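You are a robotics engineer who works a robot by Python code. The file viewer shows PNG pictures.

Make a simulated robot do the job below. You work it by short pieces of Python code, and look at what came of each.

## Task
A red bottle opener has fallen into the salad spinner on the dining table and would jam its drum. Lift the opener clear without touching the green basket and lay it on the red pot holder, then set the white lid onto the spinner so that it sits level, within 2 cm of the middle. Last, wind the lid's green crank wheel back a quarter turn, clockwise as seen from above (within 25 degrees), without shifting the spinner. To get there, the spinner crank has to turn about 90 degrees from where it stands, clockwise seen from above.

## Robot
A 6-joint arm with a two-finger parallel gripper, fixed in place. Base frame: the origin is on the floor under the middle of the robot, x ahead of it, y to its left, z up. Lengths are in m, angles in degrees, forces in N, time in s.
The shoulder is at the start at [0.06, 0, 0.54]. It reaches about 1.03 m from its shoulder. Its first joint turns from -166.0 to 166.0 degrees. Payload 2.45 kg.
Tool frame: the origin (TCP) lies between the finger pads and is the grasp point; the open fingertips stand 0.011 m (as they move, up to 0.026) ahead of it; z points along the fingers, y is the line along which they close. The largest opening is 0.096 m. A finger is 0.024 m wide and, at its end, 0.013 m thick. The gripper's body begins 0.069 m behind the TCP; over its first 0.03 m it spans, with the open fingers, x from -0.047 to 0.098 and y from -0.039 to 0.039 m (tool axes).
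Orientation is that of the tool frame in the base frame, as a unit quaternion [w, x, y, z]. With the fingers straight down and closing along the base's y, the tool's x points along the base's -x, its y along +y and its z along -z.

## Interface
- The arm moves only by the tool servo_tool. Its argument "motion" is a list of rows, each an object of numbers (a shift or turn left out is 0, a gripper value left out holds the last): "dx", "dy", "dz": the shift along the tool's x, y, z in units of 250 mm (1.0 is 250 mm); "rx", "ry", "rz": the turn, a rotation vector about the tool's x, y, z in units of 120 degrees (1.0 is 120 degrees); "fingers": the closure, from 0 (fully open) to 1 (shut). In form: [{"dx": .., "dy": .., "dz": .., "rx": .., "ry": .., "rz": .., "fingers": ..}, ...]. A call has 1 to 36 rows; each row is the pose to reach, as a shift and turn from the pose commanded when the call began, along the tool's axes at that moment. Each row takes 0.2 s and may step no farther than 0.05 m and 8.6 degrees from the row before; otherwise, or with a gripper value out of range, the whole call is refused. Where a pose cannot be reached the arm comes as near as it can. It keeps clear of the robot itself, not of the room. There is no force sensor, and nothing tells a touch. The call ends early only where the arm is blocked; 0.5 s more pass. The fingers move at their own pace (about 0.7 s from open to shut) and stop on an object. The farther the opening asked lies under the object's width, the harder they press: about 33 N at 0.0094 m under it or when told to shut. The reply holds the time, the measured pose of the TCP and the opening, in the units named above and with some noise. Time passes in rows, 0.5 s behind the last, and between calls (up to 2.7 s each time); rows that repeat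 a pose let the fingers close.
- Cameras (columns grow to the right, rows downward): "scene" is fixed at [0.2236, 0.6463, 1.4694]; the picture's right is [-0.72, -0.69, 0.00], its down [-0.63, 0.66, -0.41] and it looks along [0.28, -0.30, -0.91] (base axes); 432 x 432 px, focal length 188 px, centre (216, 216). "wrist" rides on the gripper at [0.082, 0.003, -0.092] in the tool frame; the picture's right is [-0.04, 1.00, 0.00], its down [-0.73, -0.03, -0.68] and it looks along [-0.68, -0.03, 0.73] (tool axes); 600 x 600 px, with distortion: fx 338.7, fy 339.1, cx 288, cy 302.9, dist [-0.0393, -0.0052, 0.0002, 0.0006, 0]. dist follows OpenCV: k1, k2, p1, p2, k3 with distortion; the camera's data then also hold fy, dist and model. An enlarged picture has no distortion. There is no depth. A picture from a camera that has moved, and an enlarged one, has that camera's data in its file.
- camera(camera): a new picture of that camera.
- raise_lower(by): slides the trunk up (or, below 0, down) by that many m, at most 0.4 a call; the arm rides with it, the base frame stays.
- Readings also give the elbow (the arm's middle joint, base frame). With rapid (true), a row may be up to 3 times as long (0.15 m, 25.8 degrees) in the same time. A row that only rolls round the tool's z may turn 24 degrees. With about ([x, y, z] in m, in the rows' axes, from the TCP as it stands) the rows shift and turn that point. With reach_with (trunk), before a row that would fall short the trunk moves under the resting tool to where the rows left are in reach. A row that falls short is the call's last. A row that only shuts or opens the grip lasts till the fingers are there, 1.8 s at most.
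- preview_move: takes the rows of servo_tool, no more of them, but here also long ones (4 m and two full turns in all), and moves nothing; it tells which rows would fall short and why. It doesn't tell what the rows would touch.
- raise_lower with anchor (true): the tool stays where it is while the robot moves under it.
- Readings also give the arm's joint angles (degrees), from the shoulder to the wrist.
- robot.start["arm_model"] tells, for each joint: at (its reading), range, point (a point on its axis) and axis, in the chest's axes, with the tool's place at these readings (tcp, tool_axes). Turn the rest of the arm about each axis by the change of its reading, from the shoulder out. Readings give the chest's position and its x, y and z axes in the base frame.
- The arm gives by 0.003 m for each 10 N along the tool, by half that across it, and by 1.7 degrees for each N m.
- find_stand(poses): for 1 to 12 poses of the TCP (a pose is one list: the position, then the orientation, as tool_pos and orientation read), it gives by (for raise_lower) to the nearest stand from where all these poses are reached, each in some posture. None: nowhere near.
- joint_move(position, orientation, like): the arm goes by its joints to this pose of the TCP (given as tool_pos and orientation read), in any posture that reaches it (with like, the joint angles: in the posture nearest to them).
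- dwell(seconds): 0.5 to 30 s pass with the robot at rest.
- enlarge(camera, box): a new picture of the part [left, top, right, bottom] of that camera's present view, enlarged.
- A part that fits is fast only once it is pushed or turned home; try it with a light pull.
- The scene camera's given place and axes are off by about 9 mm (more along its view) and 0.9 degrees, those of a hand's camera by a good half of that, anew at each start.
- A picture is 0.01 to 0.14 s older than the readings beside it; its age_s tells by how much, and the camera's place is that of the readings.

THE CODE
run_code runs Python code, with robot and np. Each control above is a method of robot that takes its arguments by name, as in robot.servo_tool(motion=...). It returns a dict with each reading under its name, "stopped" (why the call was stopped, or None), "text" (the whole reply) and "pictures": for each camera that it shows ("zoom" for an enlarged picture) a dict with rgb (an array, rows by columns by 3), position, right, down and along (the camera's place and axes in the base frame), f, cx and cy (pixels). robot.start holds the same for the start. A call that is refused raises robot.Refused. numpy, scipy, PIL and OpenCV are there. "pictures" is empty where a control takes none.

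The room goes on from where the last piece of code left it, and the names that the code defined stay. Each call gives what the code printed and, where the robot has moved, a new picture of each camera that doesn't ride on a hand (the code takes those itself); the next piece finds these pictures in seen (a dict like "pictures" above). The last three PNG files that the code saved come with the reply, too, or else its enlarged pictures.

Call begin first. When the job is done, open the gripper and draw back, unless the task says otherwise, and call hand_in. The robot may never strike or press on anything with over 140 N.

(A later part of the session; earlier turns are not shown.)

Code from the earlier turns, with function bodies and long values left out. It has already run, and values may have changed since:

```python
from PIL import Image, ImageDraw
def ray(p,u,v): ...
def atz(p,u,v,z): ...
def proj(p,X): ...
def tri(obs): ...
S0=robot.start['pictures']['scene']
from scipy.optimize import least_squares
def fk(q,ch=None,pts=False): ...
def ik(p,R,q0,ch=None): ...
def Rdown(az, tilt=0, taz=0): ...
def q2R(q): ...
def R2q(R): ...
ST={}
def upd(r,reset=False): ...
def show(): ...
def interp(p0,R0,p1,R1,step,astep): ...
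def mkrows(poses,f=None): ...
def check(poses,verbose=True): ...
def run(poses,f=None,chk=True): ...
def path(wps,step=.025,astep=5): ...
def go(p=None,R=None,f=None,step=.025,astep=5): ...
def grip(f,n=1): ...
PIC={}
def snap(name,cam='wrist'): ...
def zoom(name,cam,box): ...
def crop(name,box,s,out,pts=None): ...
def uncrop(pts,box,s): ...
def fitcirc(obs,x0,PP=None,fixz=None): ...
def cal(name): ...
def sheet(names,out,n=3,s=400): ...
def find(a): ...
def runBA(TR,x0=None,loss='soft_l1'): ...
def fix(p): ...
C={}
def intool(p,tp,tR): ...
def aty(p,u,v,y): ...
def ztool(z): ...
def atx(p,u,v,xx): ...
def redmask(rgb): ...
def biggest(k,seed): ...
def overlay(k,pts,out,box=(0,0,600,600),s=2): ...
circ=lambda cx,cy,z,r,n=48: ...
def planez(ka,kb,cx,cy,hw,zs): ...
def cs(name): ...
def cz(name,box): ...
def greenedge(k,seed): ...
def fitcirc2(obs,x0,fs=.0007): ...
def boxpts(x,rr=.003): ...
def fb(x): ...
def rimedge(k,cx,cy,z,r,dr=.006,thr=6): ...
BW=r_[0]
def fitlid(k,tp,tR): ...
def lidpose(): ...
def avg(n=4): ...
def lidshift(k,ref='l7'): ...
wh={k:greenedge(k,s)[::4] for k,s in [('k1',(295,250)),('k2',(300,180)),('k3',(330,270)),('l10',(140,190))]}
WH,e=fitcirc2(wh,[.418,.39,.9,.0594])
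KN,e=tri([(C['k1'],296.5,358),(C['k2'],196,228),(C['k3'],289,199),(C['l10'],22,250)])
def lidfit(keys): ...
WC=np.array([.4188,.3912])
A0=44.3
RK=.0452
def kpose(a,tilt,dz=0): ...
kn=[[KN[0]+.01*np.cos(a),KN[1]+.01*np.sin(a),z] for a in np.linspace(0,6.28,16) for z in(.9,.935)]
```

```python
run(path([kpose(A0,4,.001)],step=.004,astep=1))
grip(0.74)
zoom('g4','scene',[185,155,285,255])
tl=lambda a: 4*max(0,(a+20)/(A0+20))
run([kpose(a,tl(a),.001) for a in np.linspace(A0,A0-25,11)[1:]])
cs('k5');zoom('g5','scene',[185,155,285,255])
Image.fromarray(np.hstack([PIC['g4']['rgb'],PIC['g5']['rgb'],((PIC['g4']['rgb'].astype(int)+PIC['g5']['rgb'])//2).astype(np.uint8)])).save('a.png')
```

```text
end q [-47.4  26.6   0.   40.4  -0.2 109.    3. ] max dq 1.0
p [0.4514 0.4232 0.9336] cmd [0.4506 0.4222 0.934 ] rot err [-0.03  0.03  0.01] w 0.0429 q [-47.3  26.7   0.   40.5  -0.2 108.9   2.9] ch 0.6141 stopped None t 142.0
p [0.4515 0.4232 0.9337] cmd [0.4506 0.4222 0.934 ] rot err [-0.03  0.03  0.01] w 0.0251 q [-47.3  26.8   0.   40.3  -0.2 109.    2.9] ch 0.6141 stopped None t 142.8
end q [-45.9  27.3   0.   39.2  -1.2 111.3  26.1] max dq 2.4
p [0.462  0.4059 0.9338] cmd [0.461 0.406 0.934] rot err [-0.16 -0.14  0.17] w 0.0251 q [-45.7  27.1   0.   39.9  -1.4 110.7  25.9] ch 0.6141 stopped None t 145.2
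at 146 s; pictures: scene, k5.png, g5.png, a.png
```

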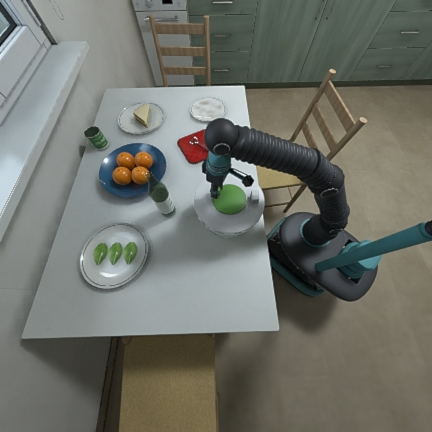

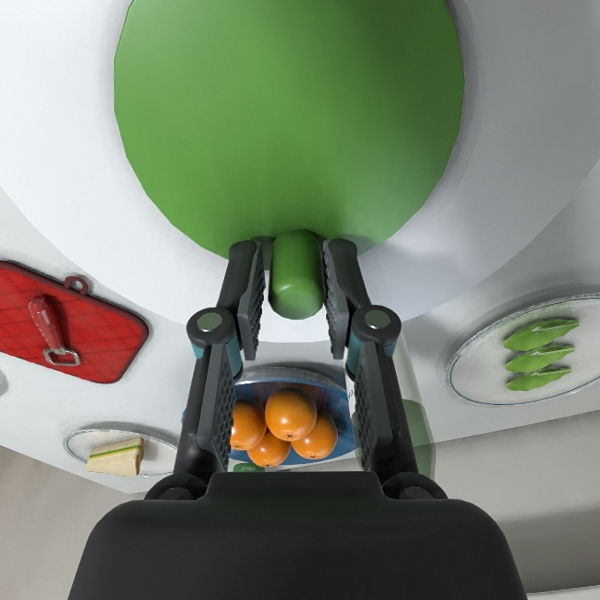

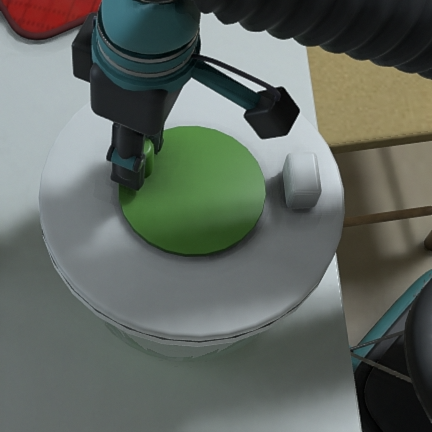

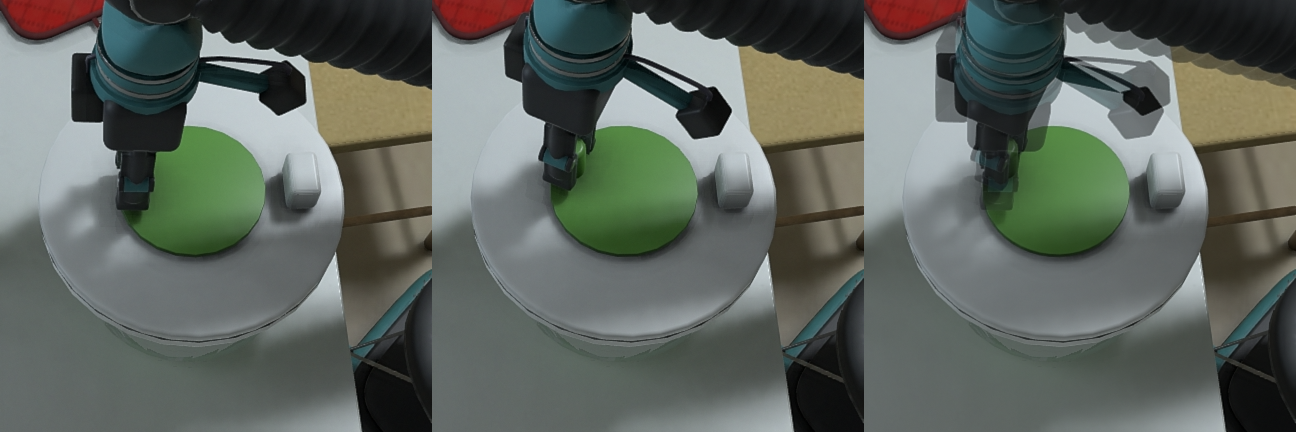

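```python
AE=A0-92.5
run([kpose(a,tl(a),.001) for a in np.linspace(A0-25,AE,28)[1:]])
cs('k6')
grip(0.55)
p,R=kpose(AE,0,.001)
run(path([(p+[0,0,.018],R),(p+[-.002,-.002,.05],Rdown(AE+180,8,45))],step=.008,astep=2))
cs('k7');zoom('g6','scene',[185,155,285,255])
```

```text
end q [-42.7  19.8   0.   51.    0.  109.1  90.9] max dq 2.5
p [0.4504 0.3586 0.9332] cmd [0.4489 0.3575 0.934 ] rot err [0.   0.   0.04] w 0.0251 q [-42.5  20.    0.   51.1   0.  109.1  90.7] ch 0.6141 stopped None t 151.2
p [0.4508 0.3575 0.9331] cmd [0.4489 0.3575 0.934 ] rot err [-0.06  0.15  0.04] w 0.0434 q [-42.4  20.    0.   51.    0.  109.1  90.6] ch 0.6141 stopped None t 152.2
end q [-42.5  18.4   0.   45.2   0.4 108.5  90.9] max dq 2.1
p [0.4478 0.3555 0.9841] cmd [0.4469 0.3555 0.984 ] rot err [-0.28 -0.02  0.04] w 0.0434 q [-42.4  18.5   0.   45.1   0.2 108.5  90.6] ch 0.6141 stopped None t 154.3
at 154 s; pictures: scene, k6.png, k7.png, g6.png
```

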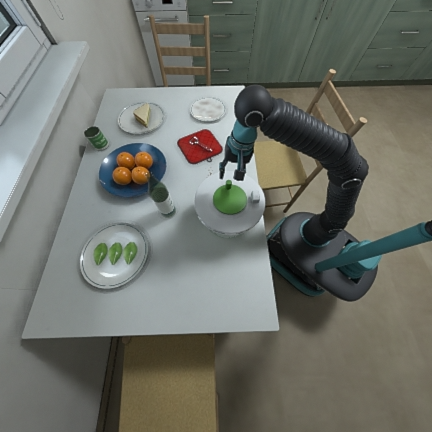

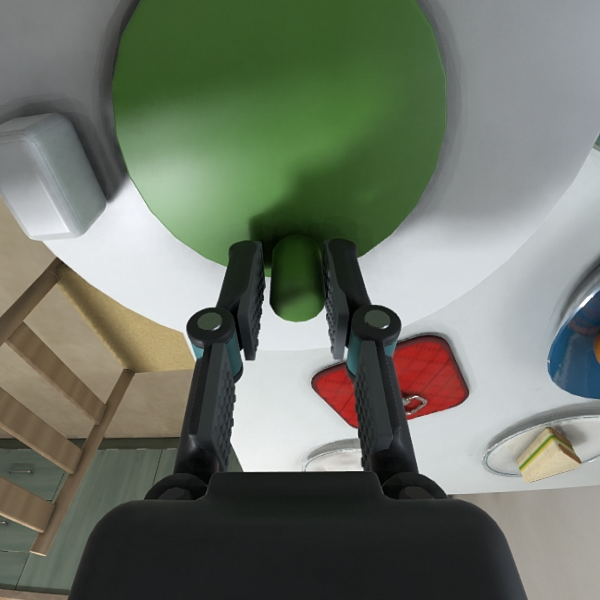

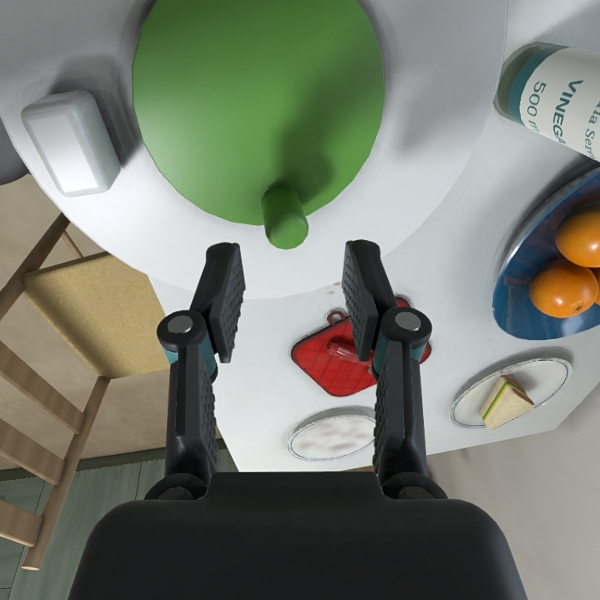

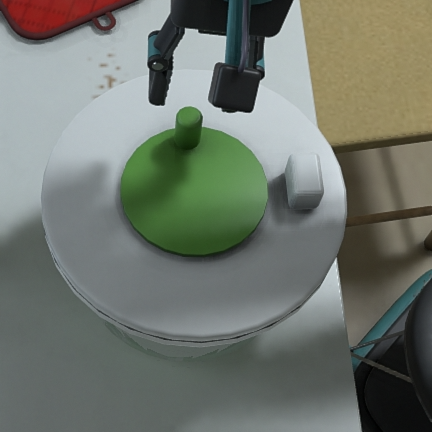

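```python
run(path([([0.385,0.355,0.98],Rdown(225))],step=.02,astep=7),f=0.0);cs('m1')
go([0.41,0.38,0.99],Rdown(315,10,47),astep=7);cs('m2')
run(path([([0.385,0.355,0.98],Rdown(225)),([0.27,0.245,0.98],Rdown(225)),([0.265,0.24,0.90],Rdown(225))],astep=7));cs('m0')
Image.fromarray(((PIC['k0']['rgb'].astype(int)+PIC['m0']['rgb'])//2).astype(np.uint8)).crop((130,250,470,480)).resize((1020,690),Image.LANCZOS).save('b.png')
sheet(['m1','m2'],'a.png',2,600)
```

```text
end q [-47.6  15.5   0.   49.7   0.  114.8   2.6] max dq 6.3
p [0.3866 0.3547 0.9795] cmd [0.385 0.355 0.98 ] rot err [-0.04  0.11  0.03] w 0.0957 q [-47.4  15.6   0.   49.9   0.  114.8   2.4] ch 0.6141 stopped None t 157.5
end q [-47.5  15.7   0.   48.3  -0.1 106.  -87.6] max dq 7.0
p [0.411  0.3794 0.9895] cmd [0.41 0.38 0.99] rot err [ 0.11 -0.13  0.26] w 0.0957 q [-47.2  15.4   0.   48.9   0.  105.5 -88.1] ch 0.6141 stopped None t 160.6
end q [-49.6 -13.6   0.   95.5   0.   98.1   4.6] max dq 7.5
p [0.2662 0.2408 0.8998] cmd [0.265 0.24  0.9  ] rot err [-0.19  0.17  0.03] w 0.0957 q [-49.4 -13.5   0.   95.6   0.   98.    4.4] ch 0.6141 stopped None t 165.8
at 166 s; pictures: scene, m0.png, b.png, a.png
```

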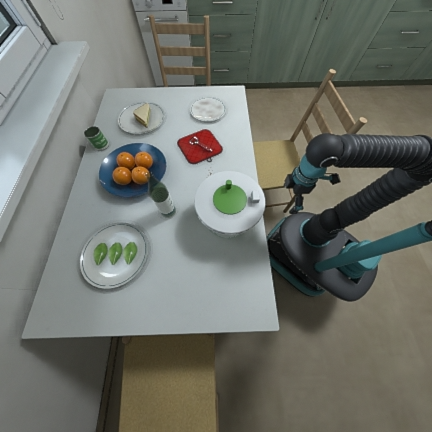

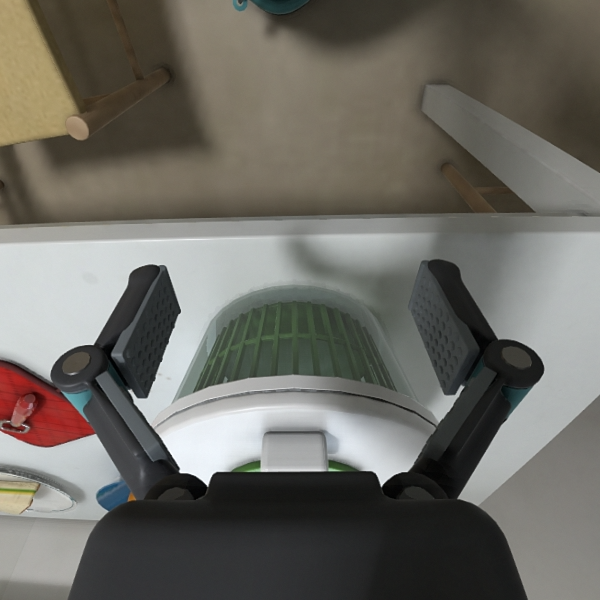

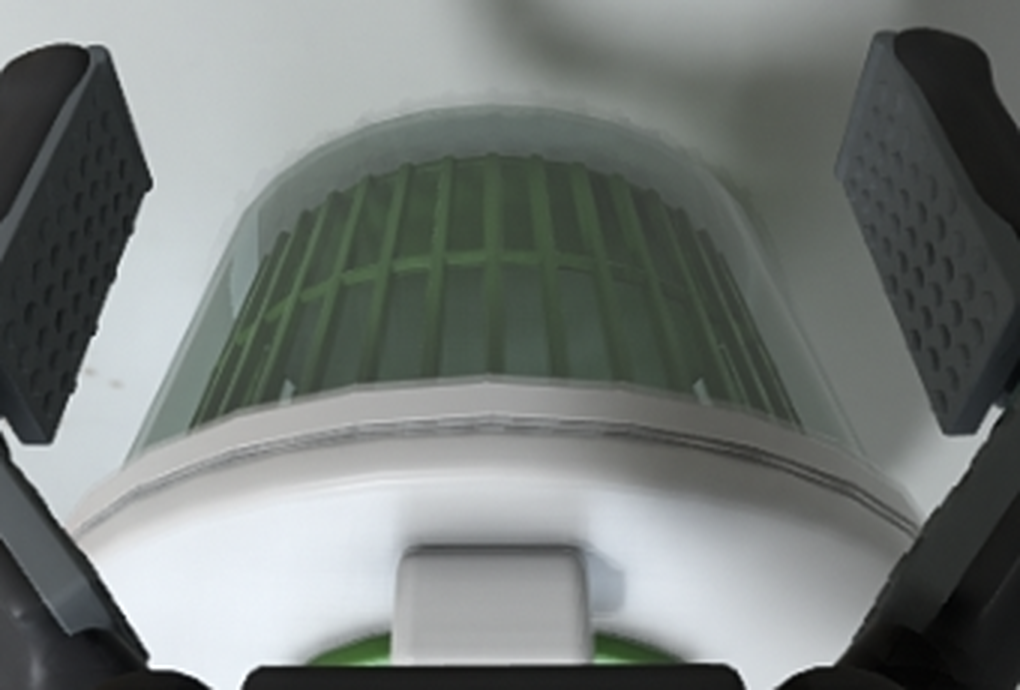

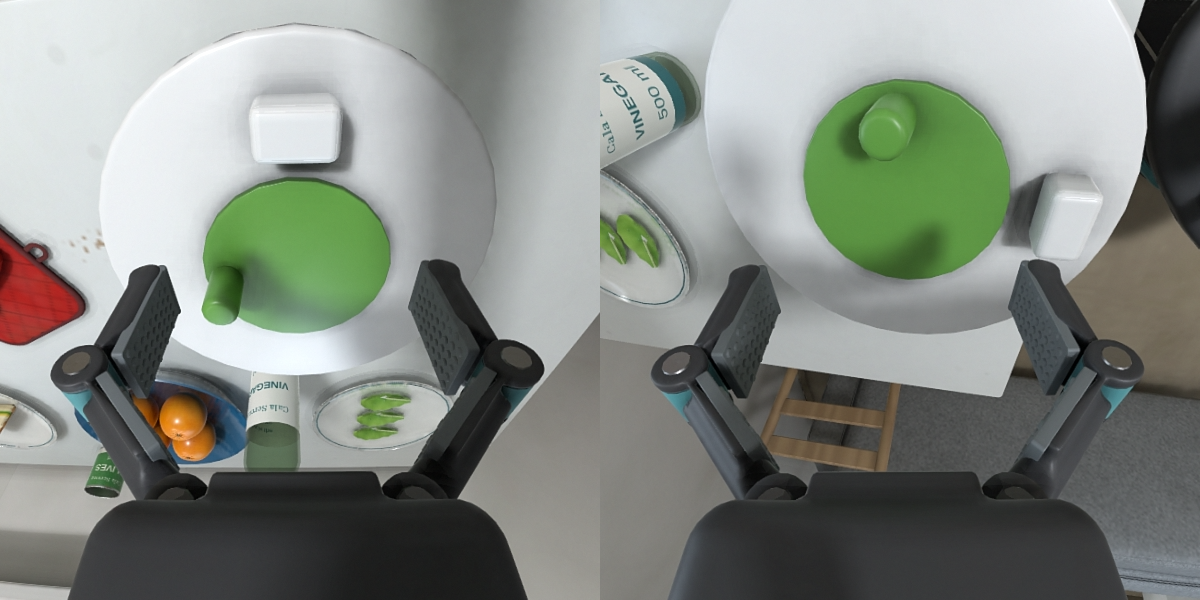

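```python
wh2={k:greenedge(k,s)[::4] for k,s in [('m1',(310,250)),('m2',(310,210)),('k7',(250,100))]}
wh2['k7']=wh2['k7'][wh2['k7'][:,1]>3]
WH2,e=fitcirc2(wh2,[.418,.39,.9,.0594]);print('wheel',WH2,e,'off bowl mm',(WH2[:2]-BW[:2])*1000)
KN2,e=tri([(C['m1'],218.5,312),(C['m2'],283,136),(C['k7'],286,232)]);print('knob',KN2,e)
print('az',np.degrees(np.arctan2(*(KN2[:2]-WH2[:2])[::-1])),'from 44.3')
WH=WH2;print(lidfit(['m1','m2','k7']))
run(path([([0.27,0.22,0.98],Rdown(220)),([0.36,0.06,0.98],Rdown(195))]))
robot.dwell(seconds=2)
s=snap('end','scene');zoom('g7','scene',[165,110,295,250])
Image.fromarray(np.hstack([S0['rgb'],s['rgb']])).resize((1728,864),Image.LANCZOS).save('a.png')
```

```text
wheel [0.4171 0.3902 0.9009 0.0589] 0.0007044607085485769 off bowl mm [-0.764   0.4966]
knob [0.4507 0.3602 0.9353] [0.0011547563914990604, 0.0011983474461432309, 0.0002378351208952374]
az -41.710927626636646 from 44.3
(array([ 0.4186,  0.3892,  0.8926,  0.1238,  0.0172, -0.0132]), np.float64(1.2440411619433671), np.float64(0.00034692094518373046))
end q [-11.5 -11.    0.   80.6   0.  110.4  -3.5] max dq 4.5
p [0.3611 0.0606 0.9783] cmd [0.36 0.06 0.98] rot err [-0.01  0.11  0.17] w 0.0957 q [-11.  -10.9   0.   80.9   0.1 110.3  -4. ] ch 0.6141 stopped None t 168.7
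at 171 s; pictures: scene, end.png, g7.png, a.png
```

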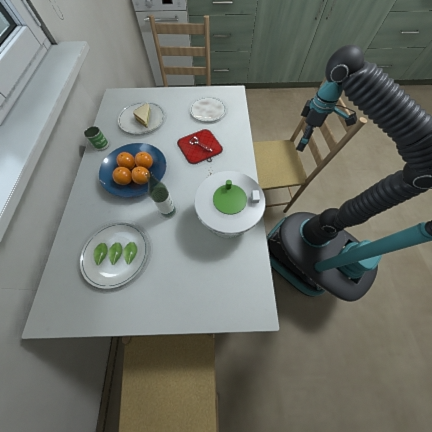

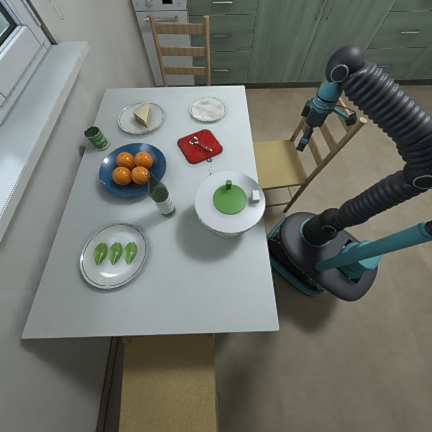

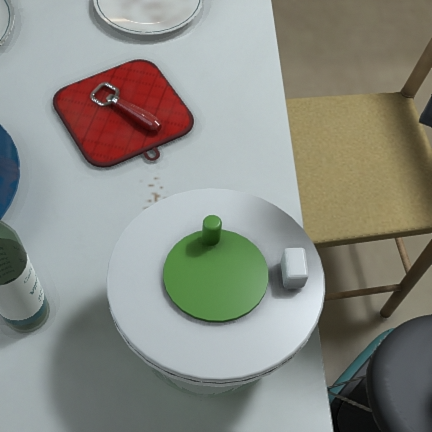

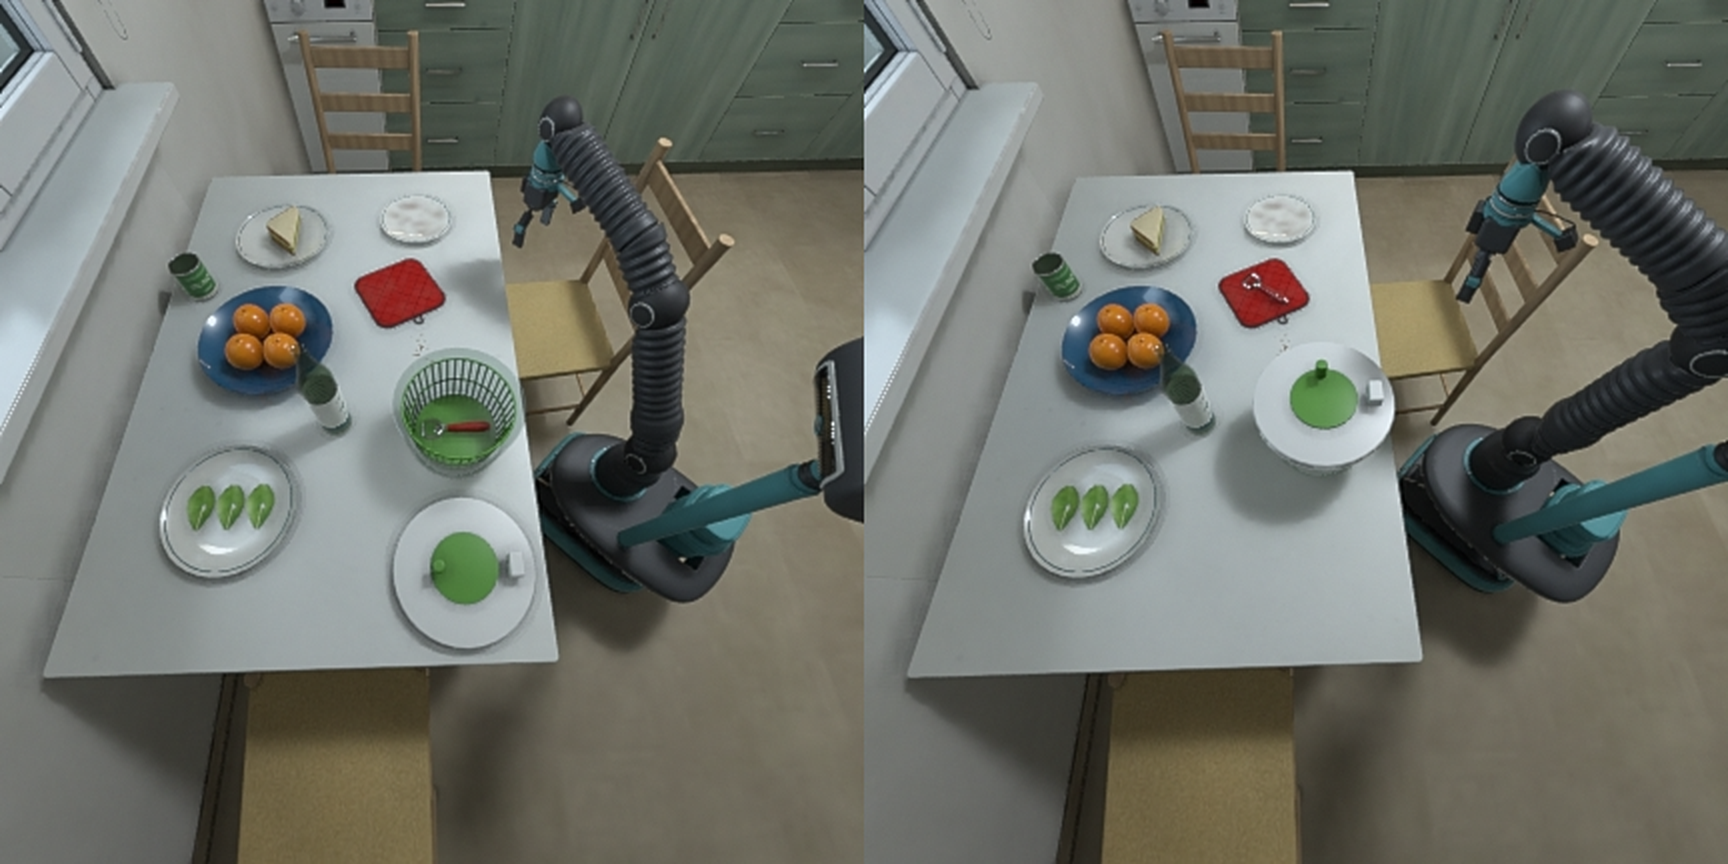

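Request:
hand_in()

```text
Handed in.
```

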